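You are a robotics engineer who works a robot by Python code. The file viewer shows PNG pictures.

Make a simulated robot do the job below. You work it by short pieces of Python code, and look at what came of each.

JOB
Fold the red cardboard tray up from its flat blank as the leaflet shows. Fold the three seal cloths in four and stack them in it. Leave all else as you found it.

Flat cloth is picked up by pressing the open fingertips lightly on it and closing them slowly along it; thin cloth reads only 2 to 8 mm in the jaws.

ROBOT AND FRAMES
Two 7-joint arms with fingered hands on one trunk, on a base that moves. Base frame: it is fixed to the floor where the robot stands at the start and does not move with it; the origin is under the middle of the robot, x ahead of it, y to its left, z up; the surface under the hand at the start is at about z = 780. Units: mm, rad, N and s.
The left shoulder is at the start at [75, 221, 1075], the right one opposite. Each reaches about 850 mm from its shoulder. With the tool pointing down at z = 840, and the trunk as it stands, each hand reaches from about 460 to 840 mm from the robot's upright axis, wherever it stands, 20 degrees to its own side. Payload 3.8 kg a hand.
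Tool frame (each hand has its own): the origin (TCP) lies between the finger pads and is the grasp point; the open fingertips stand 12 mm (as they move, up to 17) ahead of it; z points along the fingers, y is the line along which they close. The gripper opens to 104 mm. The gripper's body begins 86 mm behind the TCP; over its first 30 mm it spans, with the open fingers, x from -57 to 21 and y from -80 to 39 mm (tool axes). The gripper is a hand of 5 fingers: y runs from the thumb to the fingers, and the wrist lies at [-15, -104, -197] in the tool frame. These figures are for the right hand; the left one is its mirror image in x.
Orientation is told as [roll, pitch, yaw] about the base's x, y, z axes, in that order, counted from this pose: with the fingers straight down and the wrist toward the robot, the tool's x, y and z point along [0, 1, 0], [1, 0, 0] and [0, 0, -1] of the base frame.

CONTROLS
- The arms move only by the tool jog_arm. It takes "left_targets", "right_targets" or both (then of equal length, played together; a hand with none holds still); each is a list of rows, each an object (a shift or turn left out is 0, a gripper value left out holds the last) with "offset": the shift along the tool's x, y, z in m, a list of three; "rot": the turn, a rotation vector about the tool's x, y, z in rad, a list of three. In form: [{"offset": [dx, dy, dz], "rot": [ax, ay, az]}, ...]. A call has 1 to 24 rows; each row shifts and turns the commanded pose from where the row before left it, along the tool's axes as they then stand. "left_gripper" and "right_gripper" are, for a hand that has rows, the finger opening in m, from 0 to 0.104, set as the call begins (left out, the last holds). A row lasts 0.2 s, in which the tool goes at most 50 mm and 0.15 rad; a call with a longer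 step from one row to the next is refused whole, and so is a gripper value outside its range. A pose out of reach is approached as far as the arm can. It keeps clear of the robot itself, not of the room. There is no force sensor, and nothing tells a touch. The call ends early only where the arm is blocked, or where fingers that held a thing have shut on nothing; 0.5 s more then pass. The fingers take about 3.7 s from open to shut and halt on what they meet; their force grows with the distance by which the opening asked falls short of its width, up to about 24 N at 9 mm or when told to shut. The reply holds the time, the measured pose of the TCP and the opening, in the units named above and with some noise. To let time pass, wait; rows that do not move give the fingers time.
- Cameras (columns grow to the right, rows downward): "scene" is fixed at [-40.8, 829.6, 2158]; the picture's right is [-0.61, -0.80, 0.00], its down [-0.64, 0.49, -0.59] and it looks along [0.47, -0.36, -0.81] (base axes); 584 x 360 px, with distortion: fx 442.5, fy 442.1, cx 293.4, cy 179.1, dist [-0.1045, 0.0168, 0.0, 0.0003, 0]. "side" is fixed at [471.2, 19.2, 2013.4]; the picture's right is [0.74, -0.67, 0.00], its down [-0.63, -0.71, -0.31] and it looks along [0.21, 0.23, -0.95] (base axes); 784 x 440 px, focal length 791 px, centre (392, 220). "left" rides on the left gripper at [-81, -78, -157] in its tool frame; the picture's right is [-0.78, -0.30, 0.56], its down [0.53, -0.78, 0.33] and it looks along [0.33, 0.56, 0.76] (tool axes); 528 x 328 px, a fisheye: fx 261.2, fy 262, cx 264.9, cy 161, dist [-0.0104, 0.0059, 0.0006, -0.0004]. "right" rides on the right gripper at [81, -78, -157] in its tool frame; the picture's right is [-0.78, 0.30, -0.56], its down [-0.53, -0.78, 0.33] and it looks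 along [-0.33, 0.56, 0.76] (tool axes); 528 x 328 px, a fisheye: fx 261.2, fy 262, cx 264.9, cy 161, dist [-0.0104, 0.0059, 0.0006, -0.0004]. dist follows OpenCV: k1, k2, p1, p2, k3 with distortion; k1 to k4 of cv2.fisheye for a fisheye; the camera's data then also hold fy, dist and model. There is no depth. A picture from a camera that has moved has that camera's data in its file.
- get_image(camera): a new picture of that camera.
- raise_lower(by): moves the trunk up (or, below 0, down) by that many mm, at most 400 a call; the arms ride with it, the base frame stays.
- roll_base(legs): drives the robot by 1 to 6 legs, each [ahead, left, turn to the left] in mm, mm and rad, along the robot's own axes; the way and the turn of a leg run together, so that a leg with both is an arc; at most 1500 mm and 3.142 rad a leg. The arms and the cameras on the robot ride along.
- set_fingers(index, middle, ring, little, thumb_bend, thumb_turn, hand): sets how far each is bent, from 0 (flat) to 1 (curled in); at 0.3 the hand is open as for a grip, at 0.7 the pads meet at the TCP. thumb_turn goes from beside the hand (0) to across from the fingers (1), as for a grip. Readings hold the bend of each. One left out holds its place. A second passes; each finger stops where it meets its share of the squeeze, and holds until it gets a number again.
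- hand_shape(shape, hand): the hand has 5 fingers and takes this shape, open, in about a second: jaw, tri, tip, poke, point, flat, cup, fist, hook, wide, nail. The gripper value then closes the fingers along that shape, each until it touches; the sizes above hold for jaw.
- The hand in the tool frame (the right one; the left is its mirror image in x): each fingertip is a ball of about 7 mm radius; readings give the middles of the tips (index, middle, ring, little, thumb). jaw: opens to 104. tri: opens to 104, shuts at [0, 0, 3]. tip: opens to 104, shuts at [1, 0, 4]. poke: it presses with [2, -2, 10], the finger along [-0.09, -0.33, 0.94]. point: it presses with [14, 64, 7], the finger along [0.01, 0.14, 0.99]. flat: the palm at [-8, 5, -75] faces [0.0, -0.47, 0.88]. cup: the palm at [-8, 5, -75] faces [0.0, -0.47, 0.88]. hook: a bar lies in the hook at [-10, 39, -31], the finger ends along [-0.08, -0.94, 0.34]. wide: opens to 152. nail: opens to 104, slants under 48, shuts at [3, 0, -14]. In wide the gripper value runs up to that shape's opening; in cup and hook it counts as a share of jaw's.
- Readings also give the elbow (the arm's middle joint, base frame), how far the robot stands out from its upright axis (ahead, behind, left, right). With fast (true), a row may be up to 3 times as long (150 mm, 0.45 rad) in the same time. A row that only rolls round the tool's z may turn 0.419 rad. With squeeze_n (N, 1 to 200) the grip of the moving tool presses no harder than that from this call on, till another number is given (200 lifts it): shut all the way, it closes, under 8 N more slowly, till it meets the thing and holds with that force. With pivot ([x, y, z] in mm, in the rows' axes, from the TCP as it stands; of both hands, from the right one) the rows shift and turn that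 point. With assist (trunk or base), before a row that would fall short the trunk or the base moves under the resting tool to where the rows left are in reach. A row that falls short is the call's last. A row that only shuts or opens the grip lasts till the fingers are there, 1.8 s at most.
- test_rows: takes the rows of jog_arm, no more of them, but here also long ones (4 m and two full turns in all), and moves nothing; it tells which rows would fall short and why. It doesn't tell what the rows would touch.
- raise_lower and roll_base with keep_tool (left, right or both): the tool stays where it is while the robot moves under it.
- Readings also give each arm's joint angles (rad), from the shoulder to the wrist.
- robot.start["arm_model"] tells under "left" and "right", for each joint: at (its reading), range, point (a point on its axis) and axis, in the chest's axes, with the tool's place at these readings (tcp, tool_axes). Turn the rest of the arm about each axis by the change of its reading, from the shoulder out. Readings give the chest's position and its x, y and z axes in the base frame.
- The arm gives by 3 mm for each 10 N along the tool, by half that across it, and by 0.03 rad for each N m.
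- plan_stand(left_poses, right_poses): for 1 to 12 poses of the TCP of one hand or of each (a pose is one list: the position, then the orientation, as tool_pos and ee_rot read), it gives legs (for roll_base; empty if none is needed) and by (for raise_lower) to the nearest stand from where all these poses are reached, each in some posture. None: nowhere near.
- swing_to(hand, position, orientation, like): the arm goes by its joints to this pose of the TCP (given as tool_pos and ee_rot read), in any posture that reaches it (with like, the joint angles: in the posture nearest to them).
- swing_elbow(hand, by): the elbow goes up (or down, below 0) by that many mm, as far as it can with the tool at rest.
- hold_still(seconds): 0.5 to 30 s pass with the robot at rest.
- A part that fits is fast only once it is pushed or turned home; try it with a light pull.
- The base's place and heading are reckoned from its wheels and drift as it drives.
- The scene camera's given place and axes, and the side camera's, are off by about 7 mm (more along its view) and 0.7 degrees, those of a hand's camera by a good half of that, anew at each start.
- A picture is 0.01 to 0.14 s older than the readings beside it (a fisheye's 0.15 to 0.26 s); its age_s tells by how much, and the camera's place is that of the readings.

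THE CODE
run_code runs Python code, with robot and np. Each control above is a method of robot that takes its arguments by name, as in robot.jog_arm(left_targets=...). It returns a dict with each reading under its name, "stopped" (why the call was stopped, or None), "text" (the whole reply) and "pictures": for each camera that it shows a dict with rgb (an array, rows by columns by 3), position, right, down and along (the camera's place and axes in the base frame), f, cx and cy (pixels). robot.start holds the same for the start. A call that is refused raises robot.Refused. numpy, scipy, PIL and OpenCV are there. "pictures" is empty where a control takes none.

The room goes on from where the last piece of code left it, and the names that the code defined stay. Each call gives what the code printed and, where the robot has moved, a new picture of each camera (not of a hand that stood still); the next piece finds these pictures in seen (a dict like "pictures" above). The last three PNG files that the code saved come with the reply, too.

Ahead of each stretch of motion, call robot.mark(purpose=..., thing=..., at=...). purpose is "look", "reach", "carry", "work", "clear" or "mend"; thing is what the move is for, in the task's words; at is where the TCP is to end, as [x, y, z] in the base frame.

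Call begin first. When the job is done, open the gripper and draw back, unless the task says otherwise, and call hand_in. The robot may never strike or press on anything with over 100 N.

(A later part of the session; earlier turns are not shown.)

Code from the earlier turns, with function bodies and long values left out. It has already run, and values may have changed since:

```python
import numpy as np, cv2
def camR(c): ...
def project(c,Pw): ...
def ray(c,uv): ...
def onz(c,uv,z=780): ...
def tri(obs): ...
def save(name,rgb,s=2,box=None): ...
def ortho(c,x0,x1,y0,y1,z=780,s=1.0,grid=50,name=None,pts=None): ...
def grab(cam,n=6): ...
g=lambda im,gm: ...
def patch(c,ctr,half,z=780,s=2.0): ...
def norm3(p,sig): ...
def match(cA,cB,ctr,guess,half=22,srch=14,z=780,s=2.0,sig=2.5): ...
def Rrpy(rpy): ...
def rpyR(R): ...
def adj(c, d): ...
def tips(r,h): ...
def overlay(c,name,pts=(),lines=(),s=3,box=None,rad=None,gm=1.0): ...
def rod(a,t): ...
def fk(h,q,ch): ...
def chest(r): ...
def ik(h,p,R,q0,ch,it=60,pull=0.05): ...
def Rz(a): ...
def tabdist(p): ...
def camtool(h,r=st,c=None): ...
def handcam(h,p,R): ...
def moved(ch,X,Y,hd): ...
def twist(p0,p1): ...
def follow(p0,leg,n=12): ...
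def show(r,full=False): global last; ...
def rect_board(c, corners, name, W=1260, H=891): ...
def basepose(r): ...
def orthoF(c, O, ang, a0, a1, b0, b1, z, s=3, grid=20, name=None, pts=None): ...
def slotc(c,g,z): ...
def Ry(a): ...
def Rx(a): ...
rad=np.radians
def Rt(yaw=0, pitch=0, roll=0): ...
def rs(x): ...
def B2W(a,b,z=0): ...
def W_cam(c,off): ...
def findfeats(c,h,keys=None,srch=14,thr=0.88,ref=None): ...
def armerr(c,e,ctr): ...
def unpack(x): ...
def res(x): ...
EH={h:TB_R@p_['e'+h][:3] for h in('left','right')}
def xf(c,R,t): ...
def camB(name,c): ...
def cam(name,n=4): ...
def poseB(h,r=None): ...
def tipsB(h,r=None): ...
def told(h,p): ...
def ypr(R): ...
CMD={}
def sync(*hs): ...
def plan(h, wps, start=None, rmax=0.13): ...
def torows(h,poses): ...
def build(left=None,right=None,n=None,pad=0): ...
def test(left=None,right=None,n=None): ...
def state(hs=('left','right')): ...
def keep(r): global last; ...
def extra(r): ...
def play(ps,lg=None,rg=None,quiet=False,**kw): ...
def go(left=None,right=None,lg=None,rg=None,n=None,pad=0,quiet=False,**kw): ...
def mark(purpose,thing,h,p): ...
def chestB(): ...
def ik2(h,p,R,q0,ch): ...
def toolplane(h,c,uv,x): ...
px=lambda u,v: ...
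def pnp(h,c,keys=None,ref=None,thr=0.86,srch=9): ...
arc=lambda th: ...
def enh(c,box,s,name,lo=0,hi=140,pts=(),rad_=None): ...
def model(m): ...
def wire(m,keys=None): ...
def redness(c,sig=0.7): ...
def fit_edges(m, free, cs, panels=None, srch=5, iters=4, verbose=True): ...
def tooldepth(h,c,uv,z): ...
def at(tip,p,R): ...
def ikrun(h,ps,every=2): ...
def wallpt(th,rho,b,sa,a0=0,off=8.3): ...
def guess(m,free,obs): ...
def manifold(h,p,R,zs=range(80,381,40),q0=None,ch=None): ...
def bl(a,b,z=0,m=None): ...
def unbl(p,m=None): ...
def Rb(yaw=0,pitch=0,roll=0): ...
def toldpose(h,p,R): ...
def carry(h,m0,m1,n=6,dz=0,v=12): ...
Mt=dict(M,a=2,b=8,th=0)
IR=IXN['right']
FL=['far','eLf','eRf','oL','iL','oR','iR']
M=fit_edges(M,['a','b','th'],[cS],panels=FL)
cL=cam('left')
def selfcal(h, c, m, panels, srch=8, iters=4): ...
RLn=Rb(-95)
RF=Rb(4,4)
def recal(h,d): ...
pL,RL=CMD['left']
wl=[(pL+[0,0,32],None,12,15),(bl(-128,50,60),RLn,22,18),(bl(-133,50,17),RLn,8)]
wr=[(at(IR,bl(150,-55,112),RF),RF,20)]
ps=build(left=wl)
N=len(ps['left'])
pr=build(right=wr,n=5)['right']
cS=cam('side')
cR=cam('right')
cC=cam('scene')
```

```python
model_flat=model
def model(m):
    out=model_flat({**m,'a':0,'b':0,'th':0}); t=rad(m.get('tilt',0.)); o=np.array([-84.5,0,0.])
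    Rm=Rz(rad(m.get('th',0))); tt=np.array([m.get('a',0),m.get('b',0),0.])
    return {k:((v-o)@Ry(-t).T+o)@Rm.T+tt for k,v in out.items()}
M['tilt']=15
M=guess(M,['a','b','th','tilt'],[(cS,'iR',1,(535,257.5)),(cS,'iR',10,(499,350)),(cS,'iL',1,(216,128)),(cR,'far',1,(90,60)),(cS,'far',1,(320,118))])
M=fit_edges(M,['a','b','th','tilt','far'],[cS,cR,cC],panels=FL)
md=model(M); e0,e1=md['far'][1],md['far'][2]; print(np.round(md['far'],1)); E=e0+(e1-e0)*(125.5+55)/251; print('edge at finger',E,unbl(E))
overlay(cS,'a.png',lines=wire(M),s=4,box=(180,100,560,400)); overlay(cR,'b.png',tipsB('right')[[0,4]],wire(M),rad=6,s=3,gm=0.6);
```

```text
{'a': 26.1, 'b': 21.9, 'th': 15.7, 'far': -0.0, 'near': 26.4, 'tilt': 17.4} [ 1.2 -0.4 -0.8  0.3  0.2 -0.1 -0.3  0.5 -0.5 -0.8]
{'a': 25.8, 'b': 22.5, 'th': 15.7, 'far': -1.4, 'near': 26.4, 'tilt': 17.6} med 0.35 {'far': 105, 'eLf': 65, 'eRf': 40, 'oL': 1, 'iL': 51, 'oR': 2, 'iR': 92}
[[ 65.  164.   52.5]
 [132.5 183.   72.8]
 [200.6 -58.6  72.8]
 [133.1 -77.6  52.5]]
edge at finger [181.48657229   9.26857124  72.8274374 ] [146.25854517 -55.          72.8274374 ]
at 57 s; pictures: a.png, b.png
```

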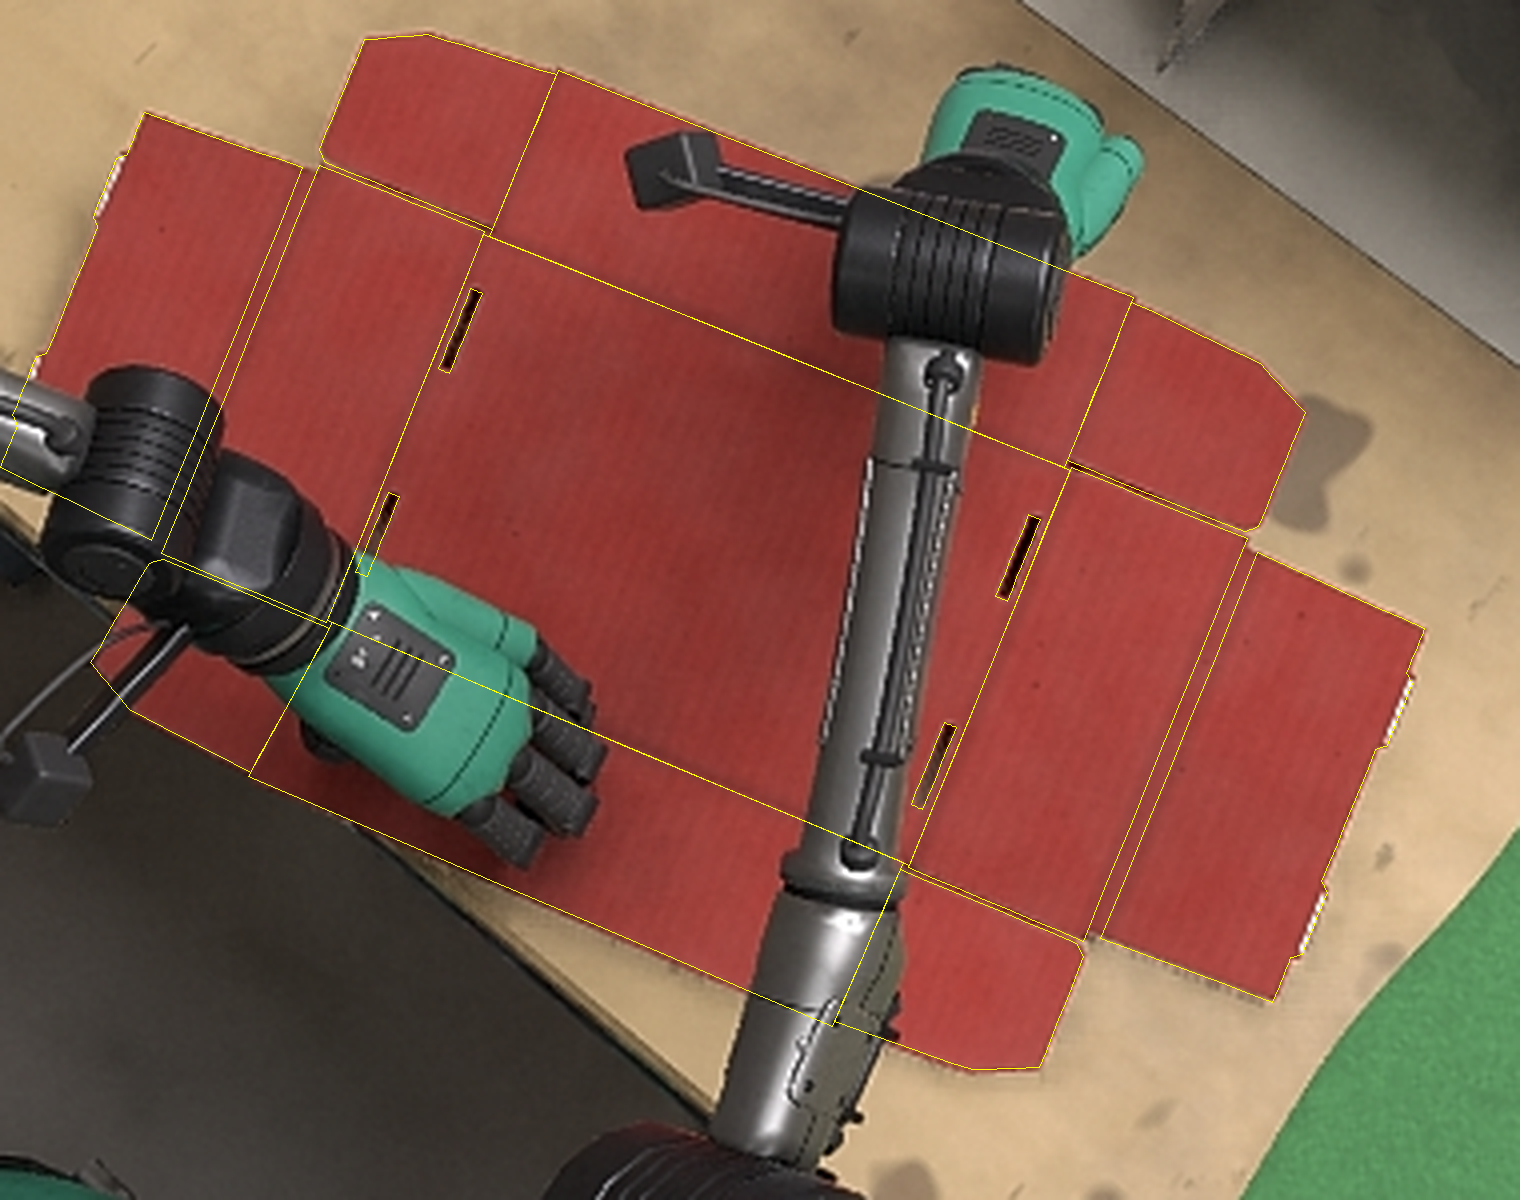

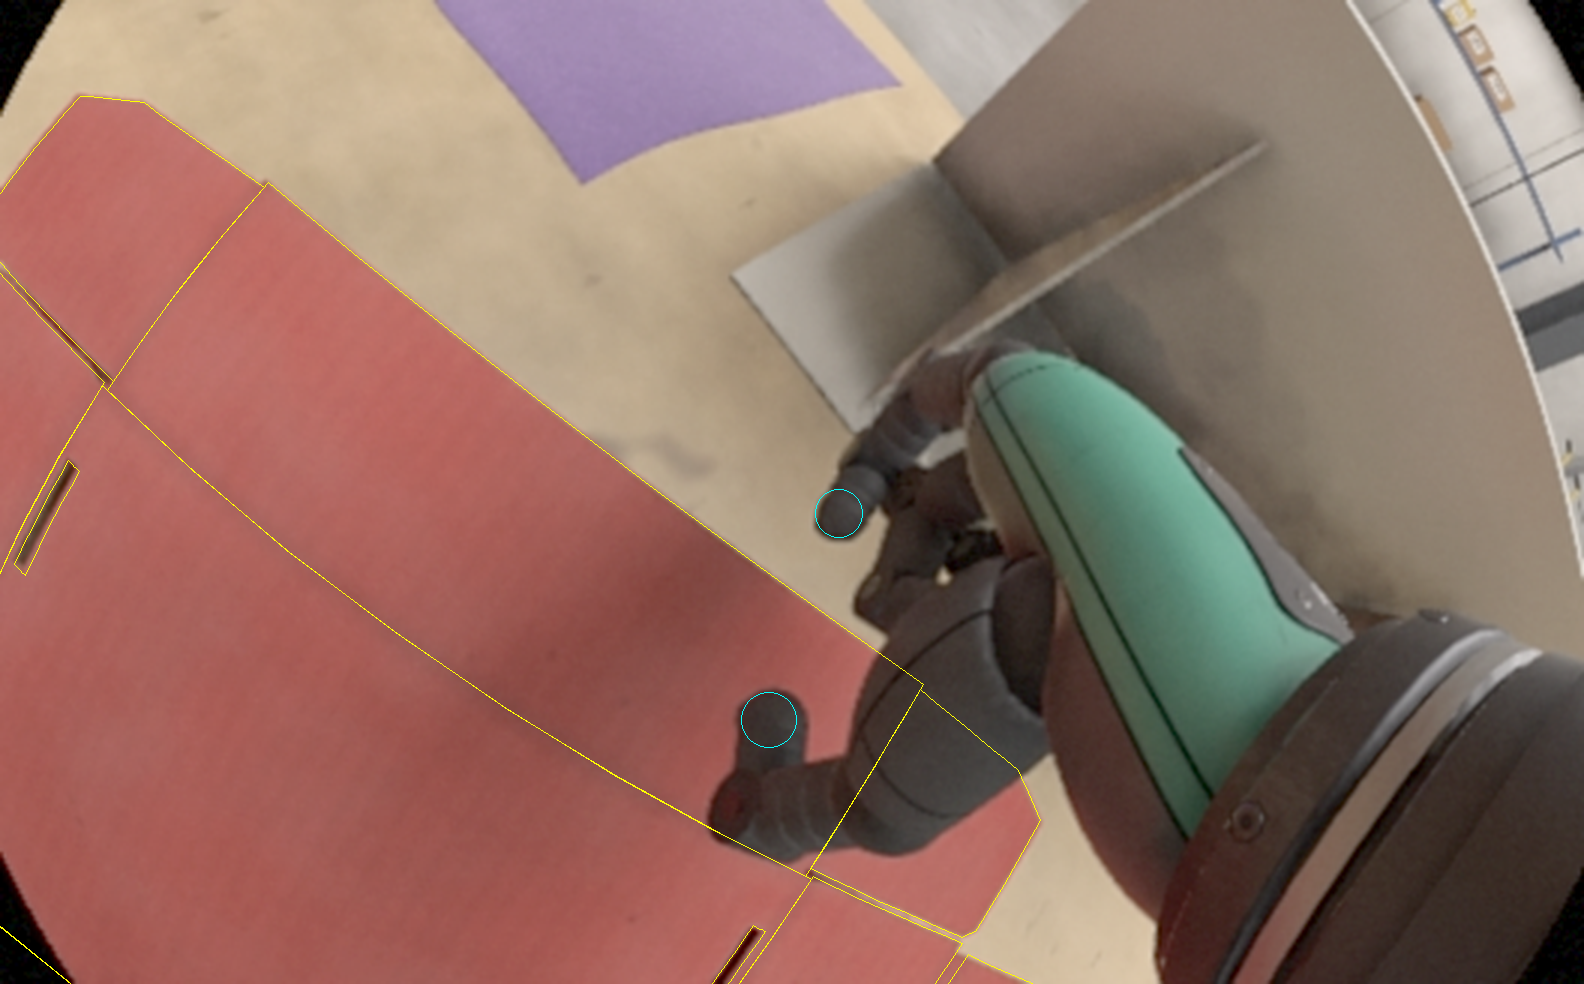

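```python
wr=[(at(IR,bl(156,-55,92),RF),RF,12,8),(at(IR,bl(155,-55,63),RF),RF,10,5),(at(IR,bl(140,-55,62),RF),RF,5)]
r=test(right=wr)
if r['text'].startswith('every'):
    mark('reach','the far long wall of the red tray','right',wr[-1][0])
    r=go(right=wr); cR=cam('right'); cS=cam('side')
    M=fit_edges(M,['a','b','th','tilt','far'],[cS,cR],panels=FL); print(np.round([unbl(t) for t in tipsB('right')[[0,4]]],1))
    overlay(cR,'a.png',tipsB('right')[[0,4]],wire(M),rad=6,s=6,box=(170,90,370,300),gm=0.6);
```

```text
8 rows: every row is in reach
right fingertips at the last pose, as now bent (base frame): [[862.0, 334.0, 842.0], [843.0, 310.0, 877.0], [848.0, 294.0, 885.0], [853.0, 283.0, 892.0], [813.0, 305.0, 847.0]]
note None ["right joints allow a turn about the tool's z of: [0.873, -0.524]"]
right p [149.3  -2.6  50.4] ypr [19.7  3.9 -0.1] err [0.3 0.3 0.1] [-0.1 -0.1  0. ] w 42.8 q [ 1.39  0.04 -0.78  0.88  0.63 -1.24  0.21]
   tips [[177.0, 9.2, 61.5], [151.7, -11.5, 97.9], [154.2, -27.0, 105.9], [157.0, -39.8, 112.1], [122.1, -9.4, 67.3]]
{'a': 19.6, 'b': 21.4, 'th': 15.1, 'far': -0.4, 'near': 26.4, 'tilt': 16.0} med 0.14 {'far': 66, 'eLf': 27, 'eRf': 27, 'oL': 1, 'iL': 31, 'oR': 10, 'iR': 50}
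[[148.7 -52.8  61.5]
 [ 90.9 -56.4  67.3]]
at 59 s; pictures: scene, right, side, a.png
```

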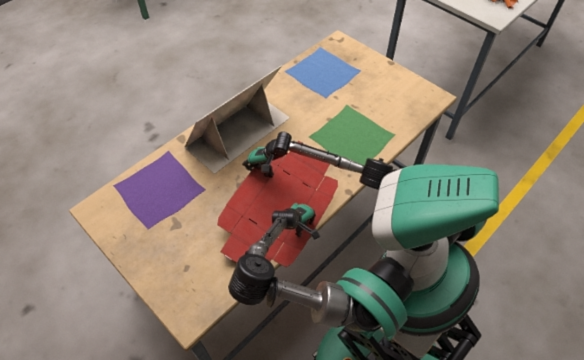

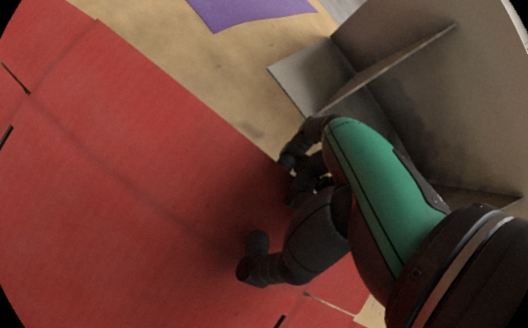

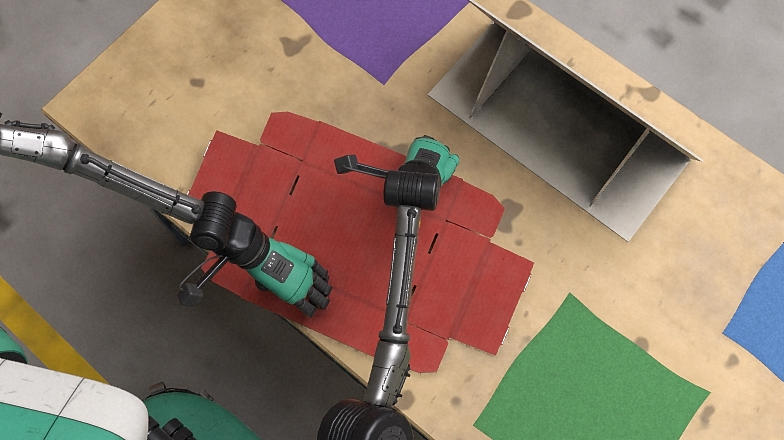

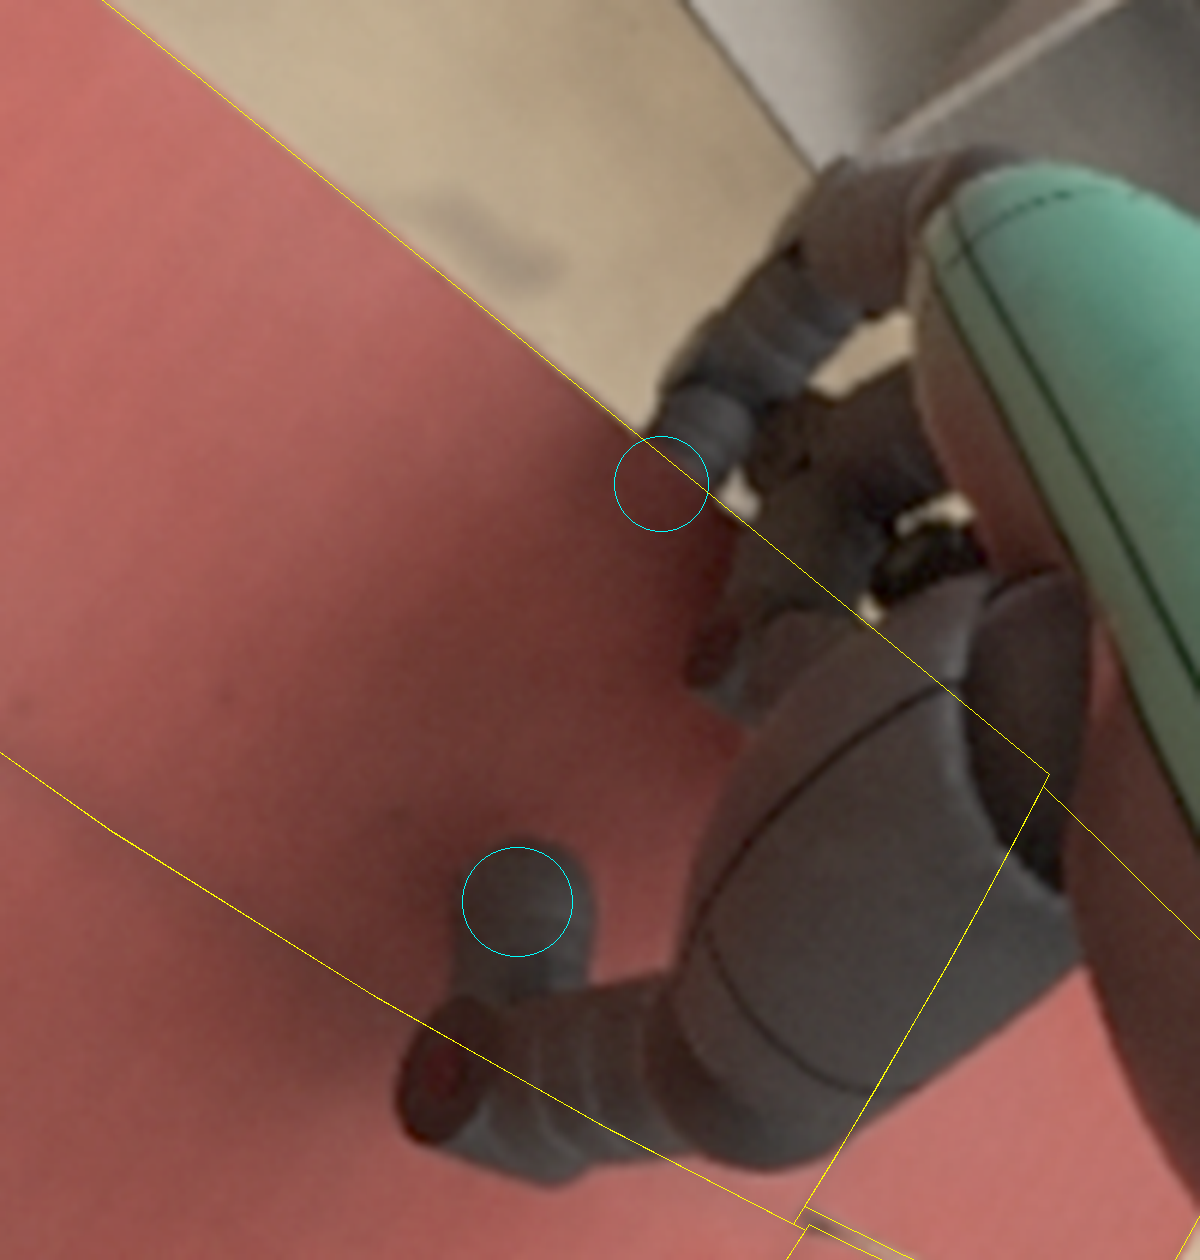

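```python
pR,RR=CMD['right']; ua=Rz(rad(M['th']))@[1,0,0]
RF=Rb(4,6); t0=pR+RR@IR
wr=[(at(IR,t0+[0,0,-5.5]+ua*0.5,RF),RF,4,2),(at(IR,t0+[0,0,-6.5]-ua*6,RF),RF,4)]
r=go(right=wr); cR=cam('right'); cS=cam('side')
M=fit_edges(M,['a','b','th','tilt','far'],[cS,cR],panels=FL); print(np.round([unbl(t) for t in tipsB('right')[[0,4]]],1),np.round(unbl(model(M)['far'][1]),1))
overlay(cR,'a.png',tipsB('right')[[0,4]],wire(M),rad=6,s=6,box=(170,90,370,300),gm=0.6);
```

```text
note None ["right joints allow a turn about the tool's z of: [0.873, -0.524]"]
right p [143.   -3.9  45.2] ypr [19.2  6.   0.1] err [0.2 0.5 0.4] [ 0.1 -0.   0. ] w 42.2 q [ 1.39  0.04 -0.78  0.87  0.63 -1.27  0.22]
   tips [[170.6, 6.8, 55.3], [147.4, -12.1, 93.5], [149.6, -27.9, 100.7], [152.5, -40.7, 106.9], [116.3, -10.3, 63.1]]
{'a': 13.7, 'b': 20.3, 'th': 14.7, 'far': -0.6, 'near': 26.4, 'tilt': 14.6} med 0.14 {'far': 68, 'eLf': 27, 'eRf': 27, 'iL': 30, 'oR': 8, 'iR': 50}
[[148.3 -52.9  55.3]
 [ 91.5 -55.7  63.1]] [149.4 125.5  61.9]
at 60 s; pictures: scene, right, side, a.png
```

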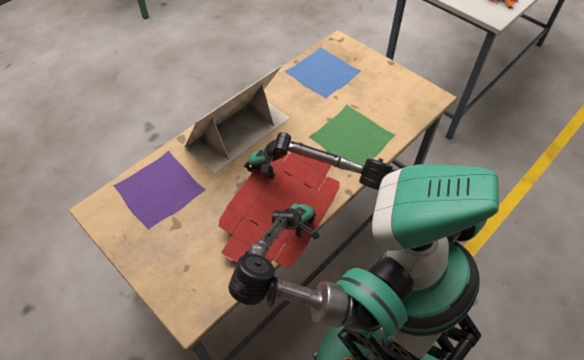

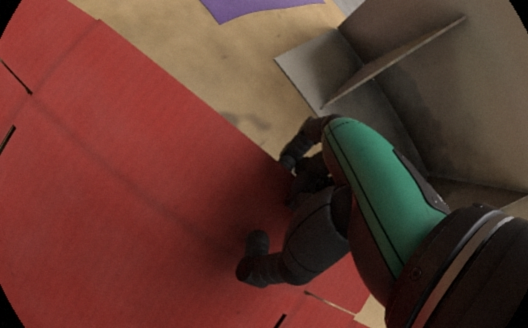

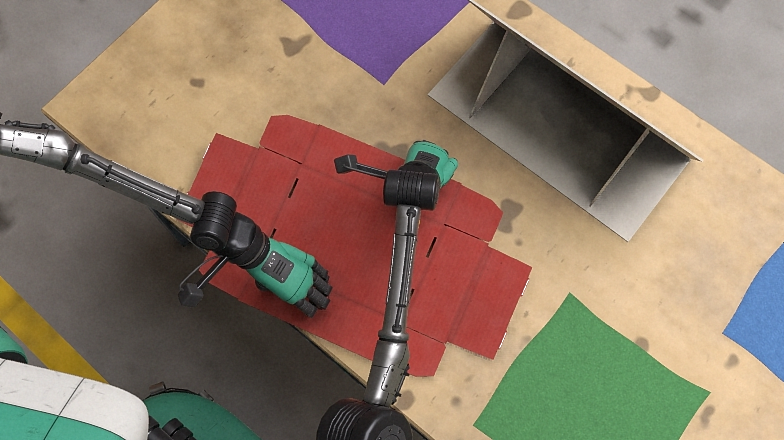

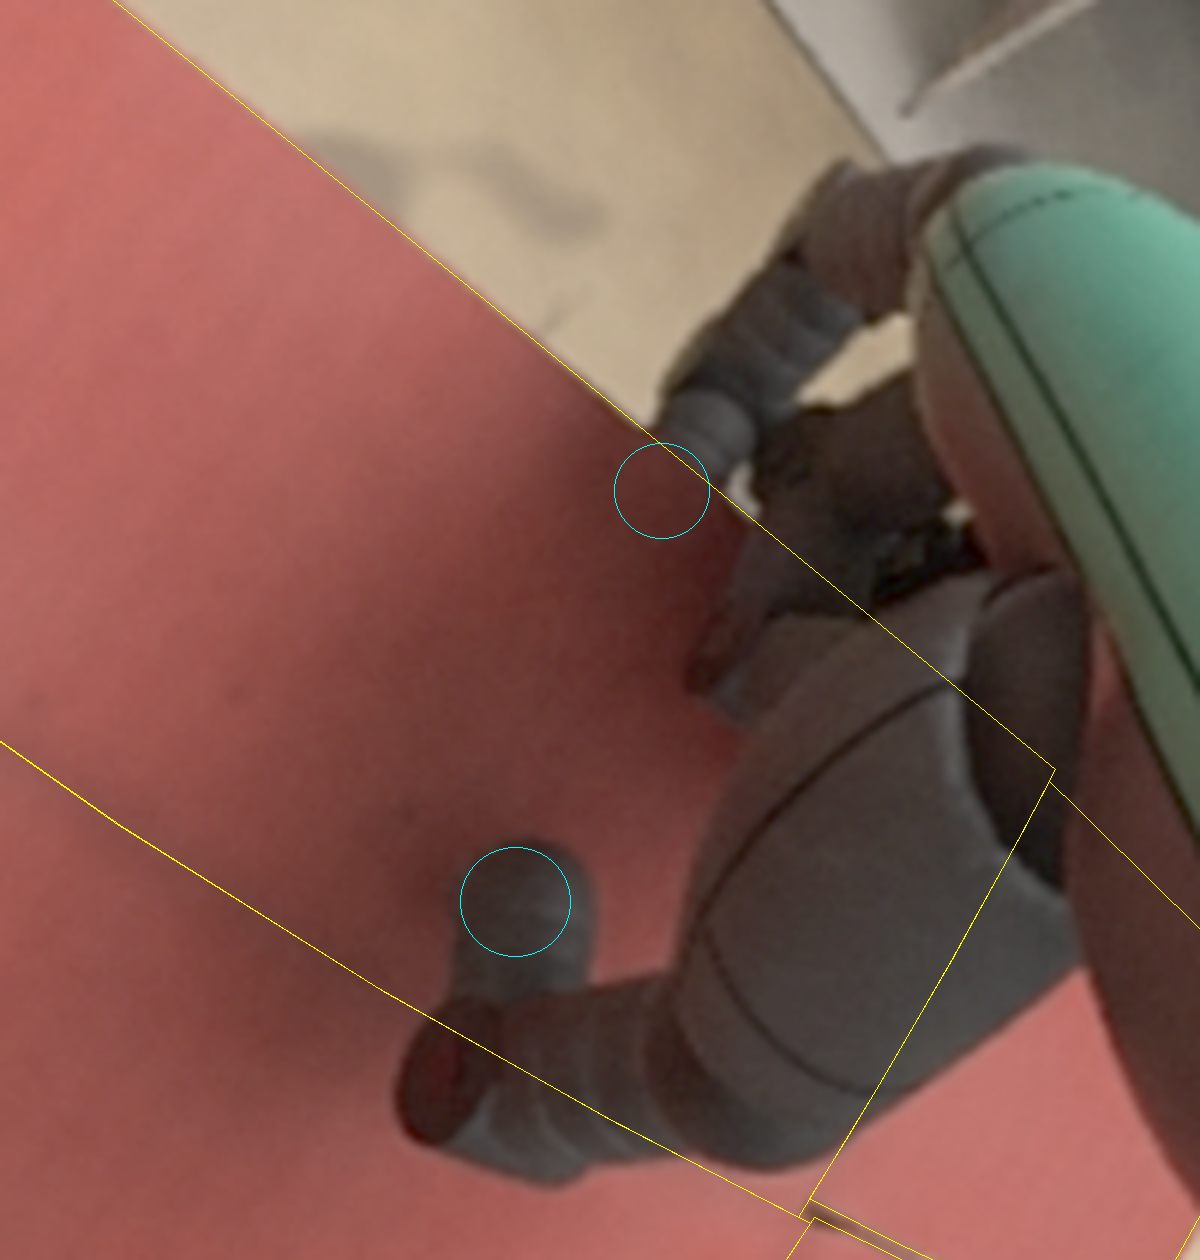

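```python
pR,RR=CMD['right']; t0=pR+RR@IR; RF=Rb(4,11)
wr=[(at(IR,t0+[0,0,-20]-ua*8,RF),RF,4)]
pL,RL=CMD['left']; RH=Rb(-90)
wl=[(pL+[0,0,35],None,12,18),(bl(-30,45,62),RH,20)]
r=test(left=wl,right=wr)
if r['text'].startswith('every'):
    mark('reach','the floor of the red tray, to hold it','left',wl[-1][0])
    r=go(left=wl,right=wr)
    r=keep(robot.hand_shape(shape='wide',hand='left')); print(r['left_fingertips'],r['left_bend']); state(('left',))
    cR=cam('right'); cS=cam('side'); cL=cam('left')
    M.update(tilt=9.5,a=M['a']-12); M=fit_edges(M,['a','b','th','tilt','far'],[cS,cR],panels=FL,srch=7,iters=6); print(np.round([unbl(t) for t in tipsB('right')[[0,4]]],1),np.round(unbl(model(M)['far'][1]),1))
    overlay(cR,'a.png',tipsB('right')[[0,4]],wire(M),rad=6,s=3,gm=0.6); overlay(cL,'b.png',tipsB('left'),wire(M),rad=6,s=3,gm=0.6);
```

```text
8 rows: every row is in reach
left fingertips at the last pose, as now bent (base frame): [[652.0, 315.0, 835.0], [668.0, 322.0, 835.0], [683.0, 328.0, 839.0], [698.0, 333.0, 851.0], [631.0, 375.0, 836.0]]
right fingertips at the last pose, as now bent (base frame): [[850.0, 327.0, 815.0], [833.0, 306.0, 855.0], [840.0, 291.0, 863.0], [845.0, 280.0, 869.0], [801.0, 301.0, 827.0]]
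note None ["left joints allow a turn about the tool's z of: [0.524, -0.175]", "right joints allow a turn about the tool's z of: [0.698, -0.349]"]
left p [-27.2  56.7  62.4] ypr [-75.3  -0.1  -0.3] err [-0.5  0.4  0.4] [-0.2  0.2 -0. ] w 50.0 q [-0.98  2.48  1.    1.72  2.22 -0.63 -0.63]
   tips [[-25.2, 24.1, 59.1], [-8.6, 28.5, 58.2], [7.3, 31.6, 62.5], [23.3, 34.2, 73.9], [-35.1, 88.0, 58.7]]
right p [134.3  -5.8  27.2] ypr [18.8 11.1 -0.2] err [ 0.1  0.7 -0.2] [-0.3  0.   0.1] w 41.8 q [ 1.41 -0.   -0.79  0.76  0.64 -1.3   0.19]
   tips [[162.1, 5.0, 35.7], [143.0, -12.8, 73.3], [145.4, -27.9, 82.7], [148.8, -40.5, 89.2], [109.2, -11.4, 47.4]]
[[-6.2, 81.4, -13.2], [10.8, 81.2, -11.7], [27.8, 80.8, -14.7], [44.6, 73.8, -33.9], [1.9, -81.8, -12.9]] [0.15, 0.18, 0.15, 0.05, 0.0, 1.0]
left p [-27.3  56.7  62.3] ypr [-75.3  -0.1  -0.2] err [-0.6  0.5  0.3] [-0.2  0.2 -0. ] w 147.6 q [-0.98  2.47  1.    1.72  2.21 -0.63 -0.63]
   tips [[-12.6, -23.6, 75.7], [3.7, -19.1, 74.1], [20.1, -14.4, 77.0], [34.6, -3.3, 96.2], [-46.2, 136.3, 75.0]]
{'a': 1.4, 'b': 18.1, 'th': 14.3, 'far': -0.8, 'near': 26.4, 'tilt': 9.6} med 0.17 {'far': 71, 'eLf': 27, 'eRf': 27, 'iL': 18, 'oR': 9, 'iR': 50}
[[152.7 -52.6  35.7]
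 [ 97.3 -55.3  47.4]] [154.  125.5  40.8]
at 63 s; pictures: scene, right, left, side, a.png, b.png
```

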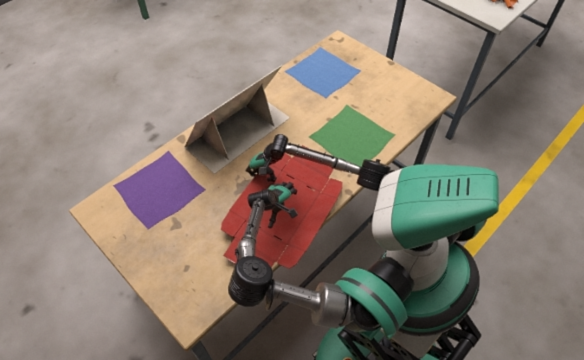

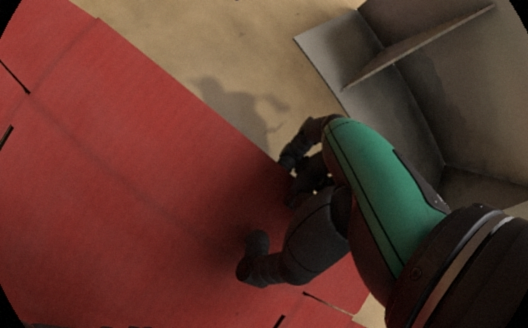

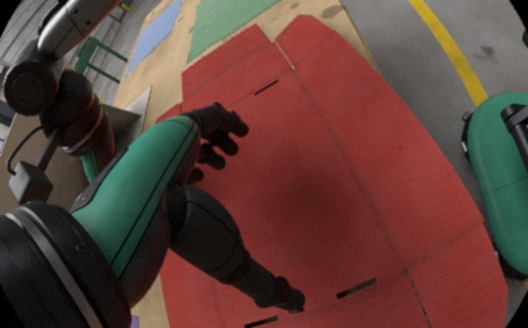

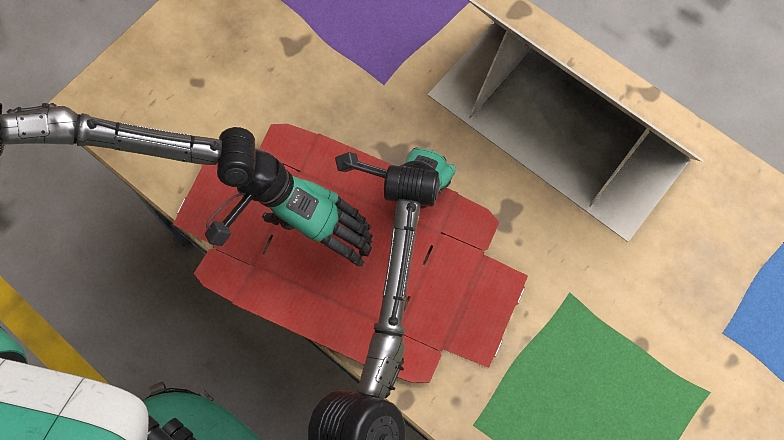

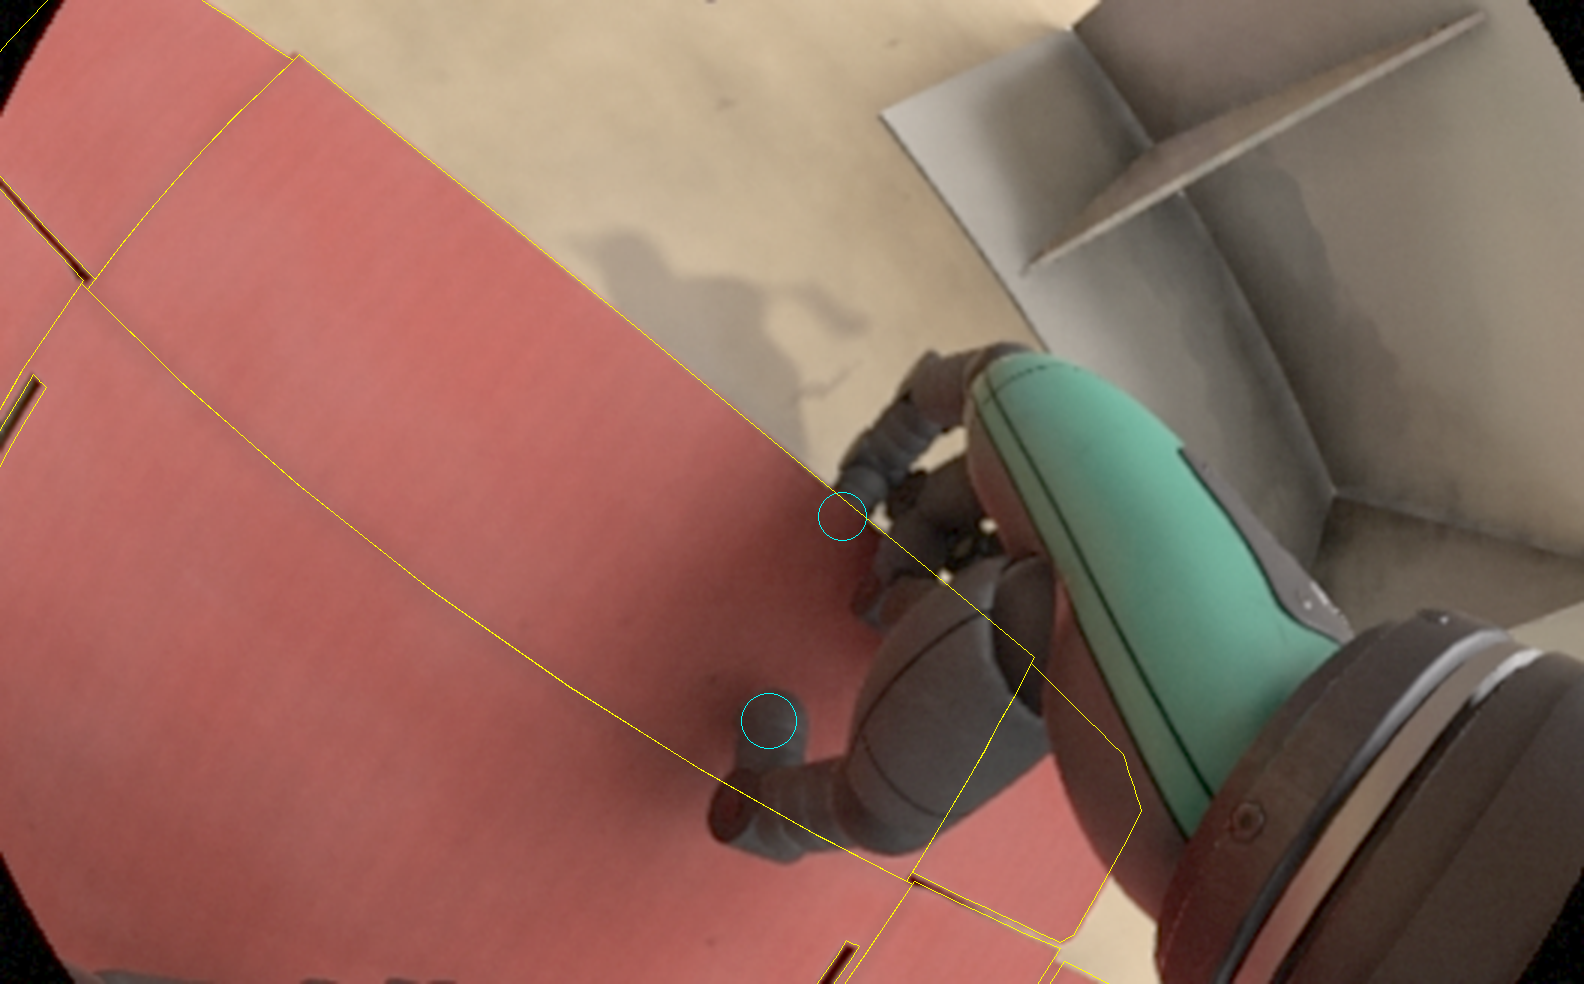

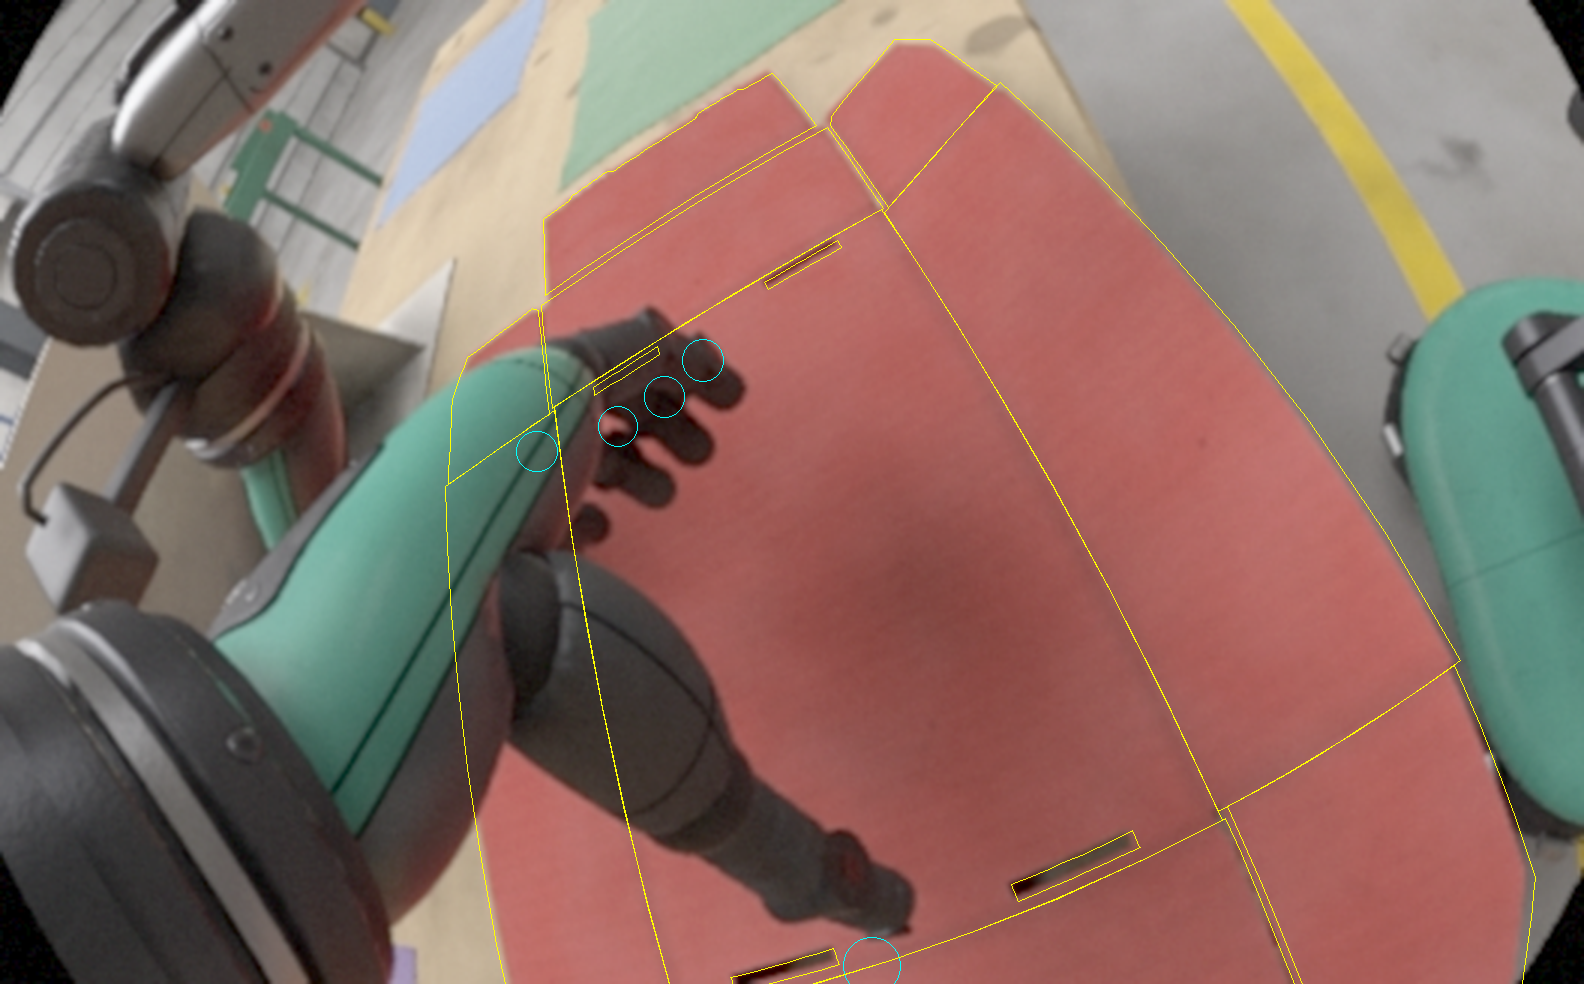

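```python
RH=Rb(-90)
wl=[(bl(-17,38,30),RH,14,10),(bl(-17,38,13),RH,8)]
mark('reach','the floor of the red tray, to hold it','left',bl(-17,38,-9))
r=go(left=wl); print(r['left_fingertips'],r['left_bend'])
cL=cam('left',8); enh(cL,(150,70,330,328),6,'a.png',5,120,tipsB('left'),6)
```

```text
note None ["left joints allow a turn about the tool's z of: [0.175, -0.175]"]
left p [-24.3  50.9  12.9] ypr [-75.7   0.2   0.1] err [ 0.2  0.2 -0.1] [ 0.2 -0.1 -0. ] w 151.6 q [-1.08  2.52  0.98  1.67  2.18 -0.55 -0.67]
   tips [[-10.2, -31.7, 26.3], [7.3, -26.5, 25.3], [23.8, -23.4, 29.6], [39.5, -13.2, 51.3], [-44.8, 131.6, 28.6]]
[[-6.7, 83.5, -13.7], [11.5, 82.8, -12.6], [28.3, 83.9, -16.9], [46.1, 77.8, -38.5], [0.1, -83.3, -15.5]] [0.14, 0.16, 0.12, 0.0, 0.0, 1.0]
at 64 s; pictures: scene, left, side, a.png
```

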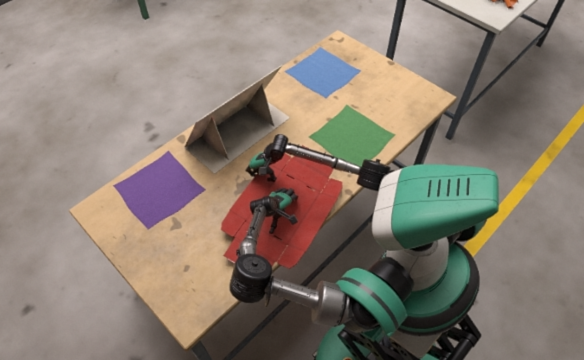

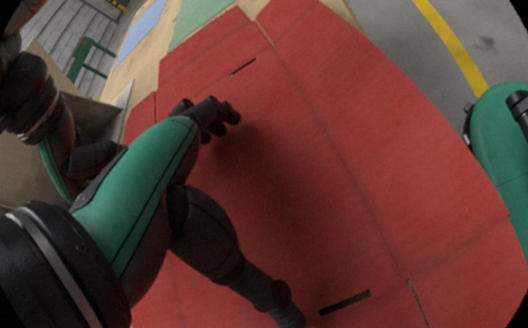

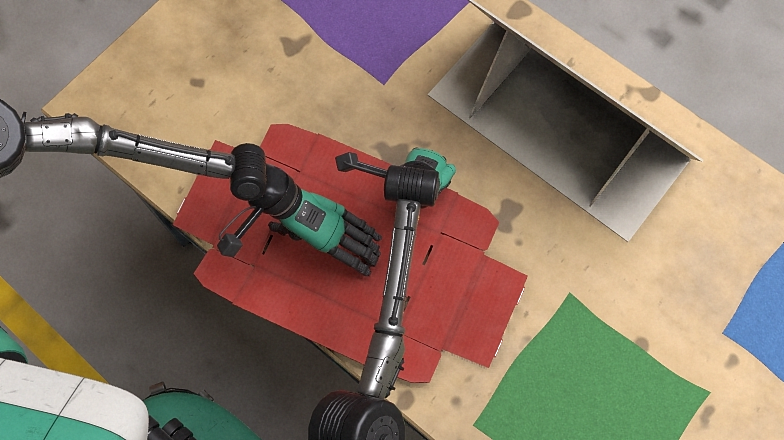

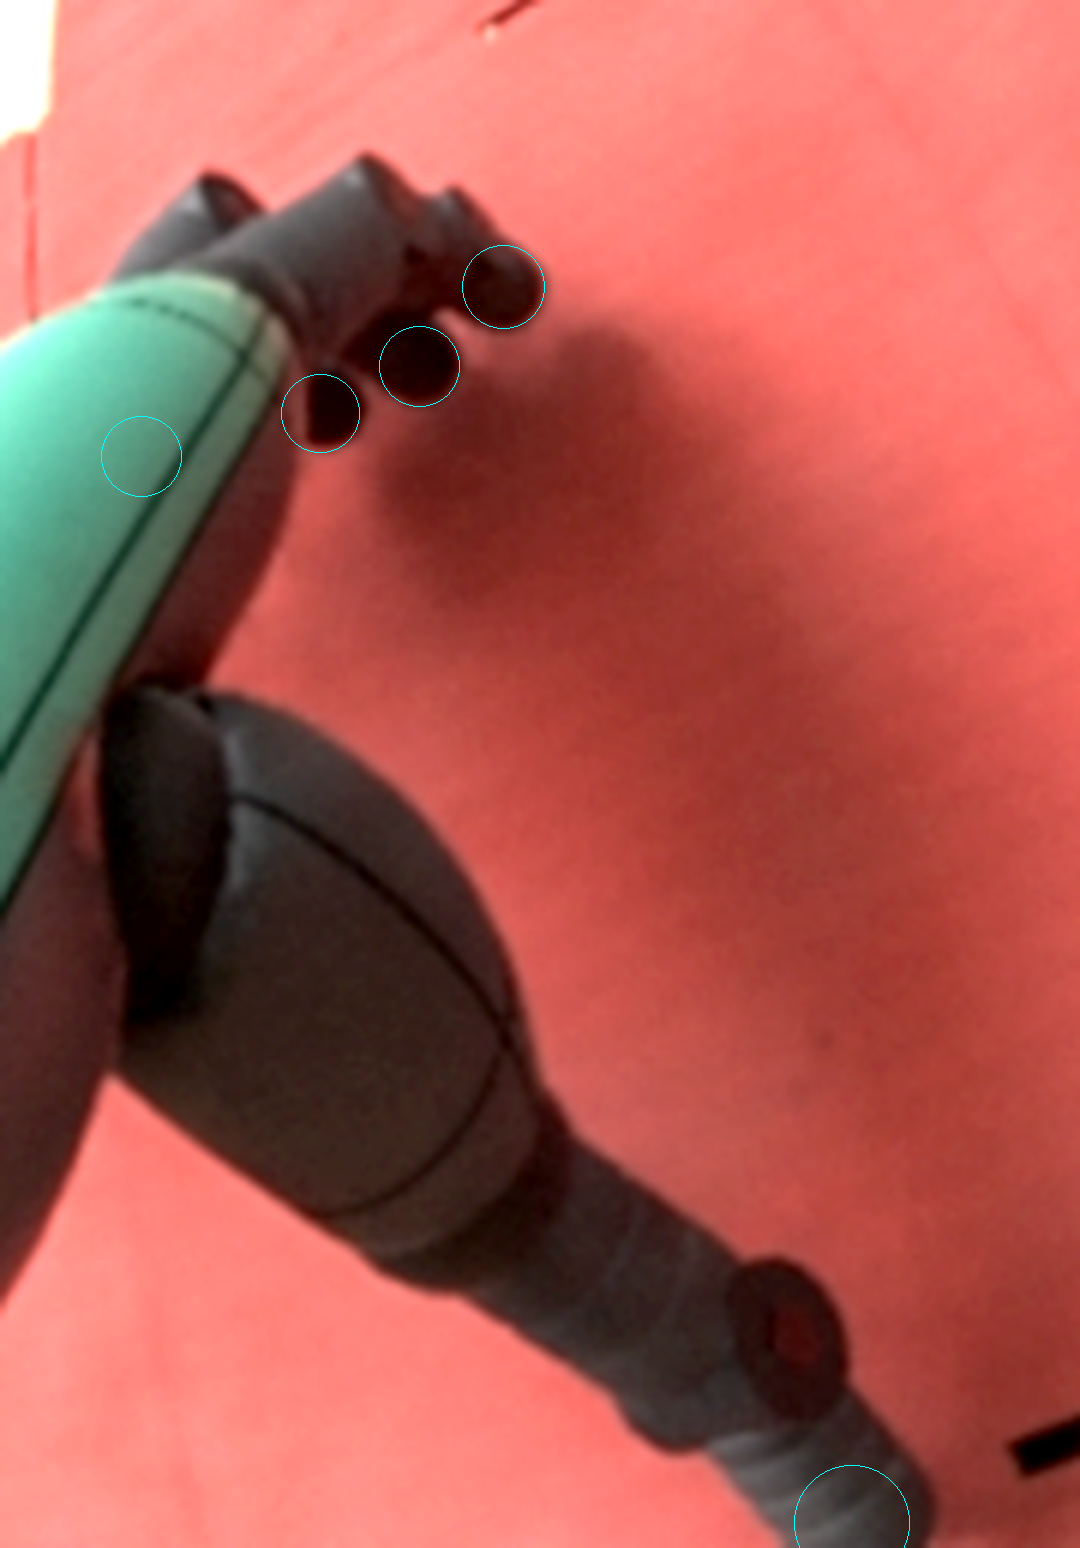

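```python
for nm,uv,x in [('DIP',(474,218),-12.5),('PIP',(398,207),-14),('thIP',(790,1338),-7.5)]: print(nm,np.round(toolplane('left',cL,(150+uv[0]/6-.4,70+uv[1]/6-.4),x),1))
pR,RR=CMD['right']; ua=Rz(rad(M['th']))@[1,0,0]
zs=[8,5,2,-1,-4,-8,-12]; sh=[0,-1,-2.5,-5.5,-9.5,-11,-12]
ps={'left':[(bl(-17,38,z),RH) for z in zs],'right':[(pR+ua*s+[0,0,1.0*i/6],RR) for i,s in enumerate(sh)]}
mark('work','the far long wall of the red tray','left',ps['left'][-1][0])
r=play(ps); print(r['left_fingertips'],r['right_fingertips'][0])
cR=cam('right'); cS=cam('side')
M.update(tilt=0,far=32); M=fit_edges(M,['a','b','th','far'],[cS,cR],panels=FL,srch=7,iters=6); print(np.round([unbl(t) for t in tipsB('right')[[0,4]]],1),np.round(unbl(model(M)['far'][1]),1))
overlay(cR,'a.png',tipsB('right')[[0,4]],wire(M),rad=6,s=3,gm=0.6);
```

```text
DIP [-12.5  84.  -26.6]
PIP [-14.   69.3 -47.5]
thIP [ -7.5 -64.4 -28.1]
note None ["left joints allow a turn about the tool's z of: [0.175, -0.175]", "right joints allow a turn about the tool's z of: [0.873, -0.524]"]
left p [-23.3  49.7  -3.7] ypr [-75.8  -1.2   0.6] err [ 1.2 -1.1  8.3] [-1.  -0.9 -0.1] w 151.6 q [-1.13  2.52  0.99  1.66  2.17 -0.51 -0.7 ]
   tips [[-9.6, -32.7, 11.7], [6.5, -29.4, 12.2], [24.4, -24.4, 15.2], [39.8, -13.8, 36.9], [-44.7, 131.4, 10.8]]
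right p [122.4  -9.8  27. ] ypr [18.5 11.3 -0.3] err [-0.2 -0.3 -1.4] [-0.4  0.2 -0.1] w 45.9 q [ 1.37  0.04 -0.79  0.87  0.63 -1.35  0.23]
   tips [[154.0, 1.7, 34.3], [130.5, -16.5, 74.0], [133.6, -31.8, 82.5], [136.9, -44.4, 89.0], [97.3, -15.1, 47.3]]
[[-6.7, 83.5, -13.7], [9.7, 84.3, -14.0], [28.3, 83.9, -16.9], [46.1, 77.8, -38.5], [-0.6, -84.2, -16.3]] [0.8, 31.5, -13.7]
{'a': 1.6, 'b': 16.7, 'th': 13.5, 'far': 30.3, 'near': 26.4, 'tilt': 0} med 0.39 {'far': 63, 'eLf': 32, 'eRf': 28, 'iL': 24, 'oR': 9, 'iR': 62}
[[144.7 -50.2  34.3]
 [ 85.7 -53.4  47.3]] [147.5 125.5  38.3]
at 66 s; pictures: scene, right, left, side, a.png
```

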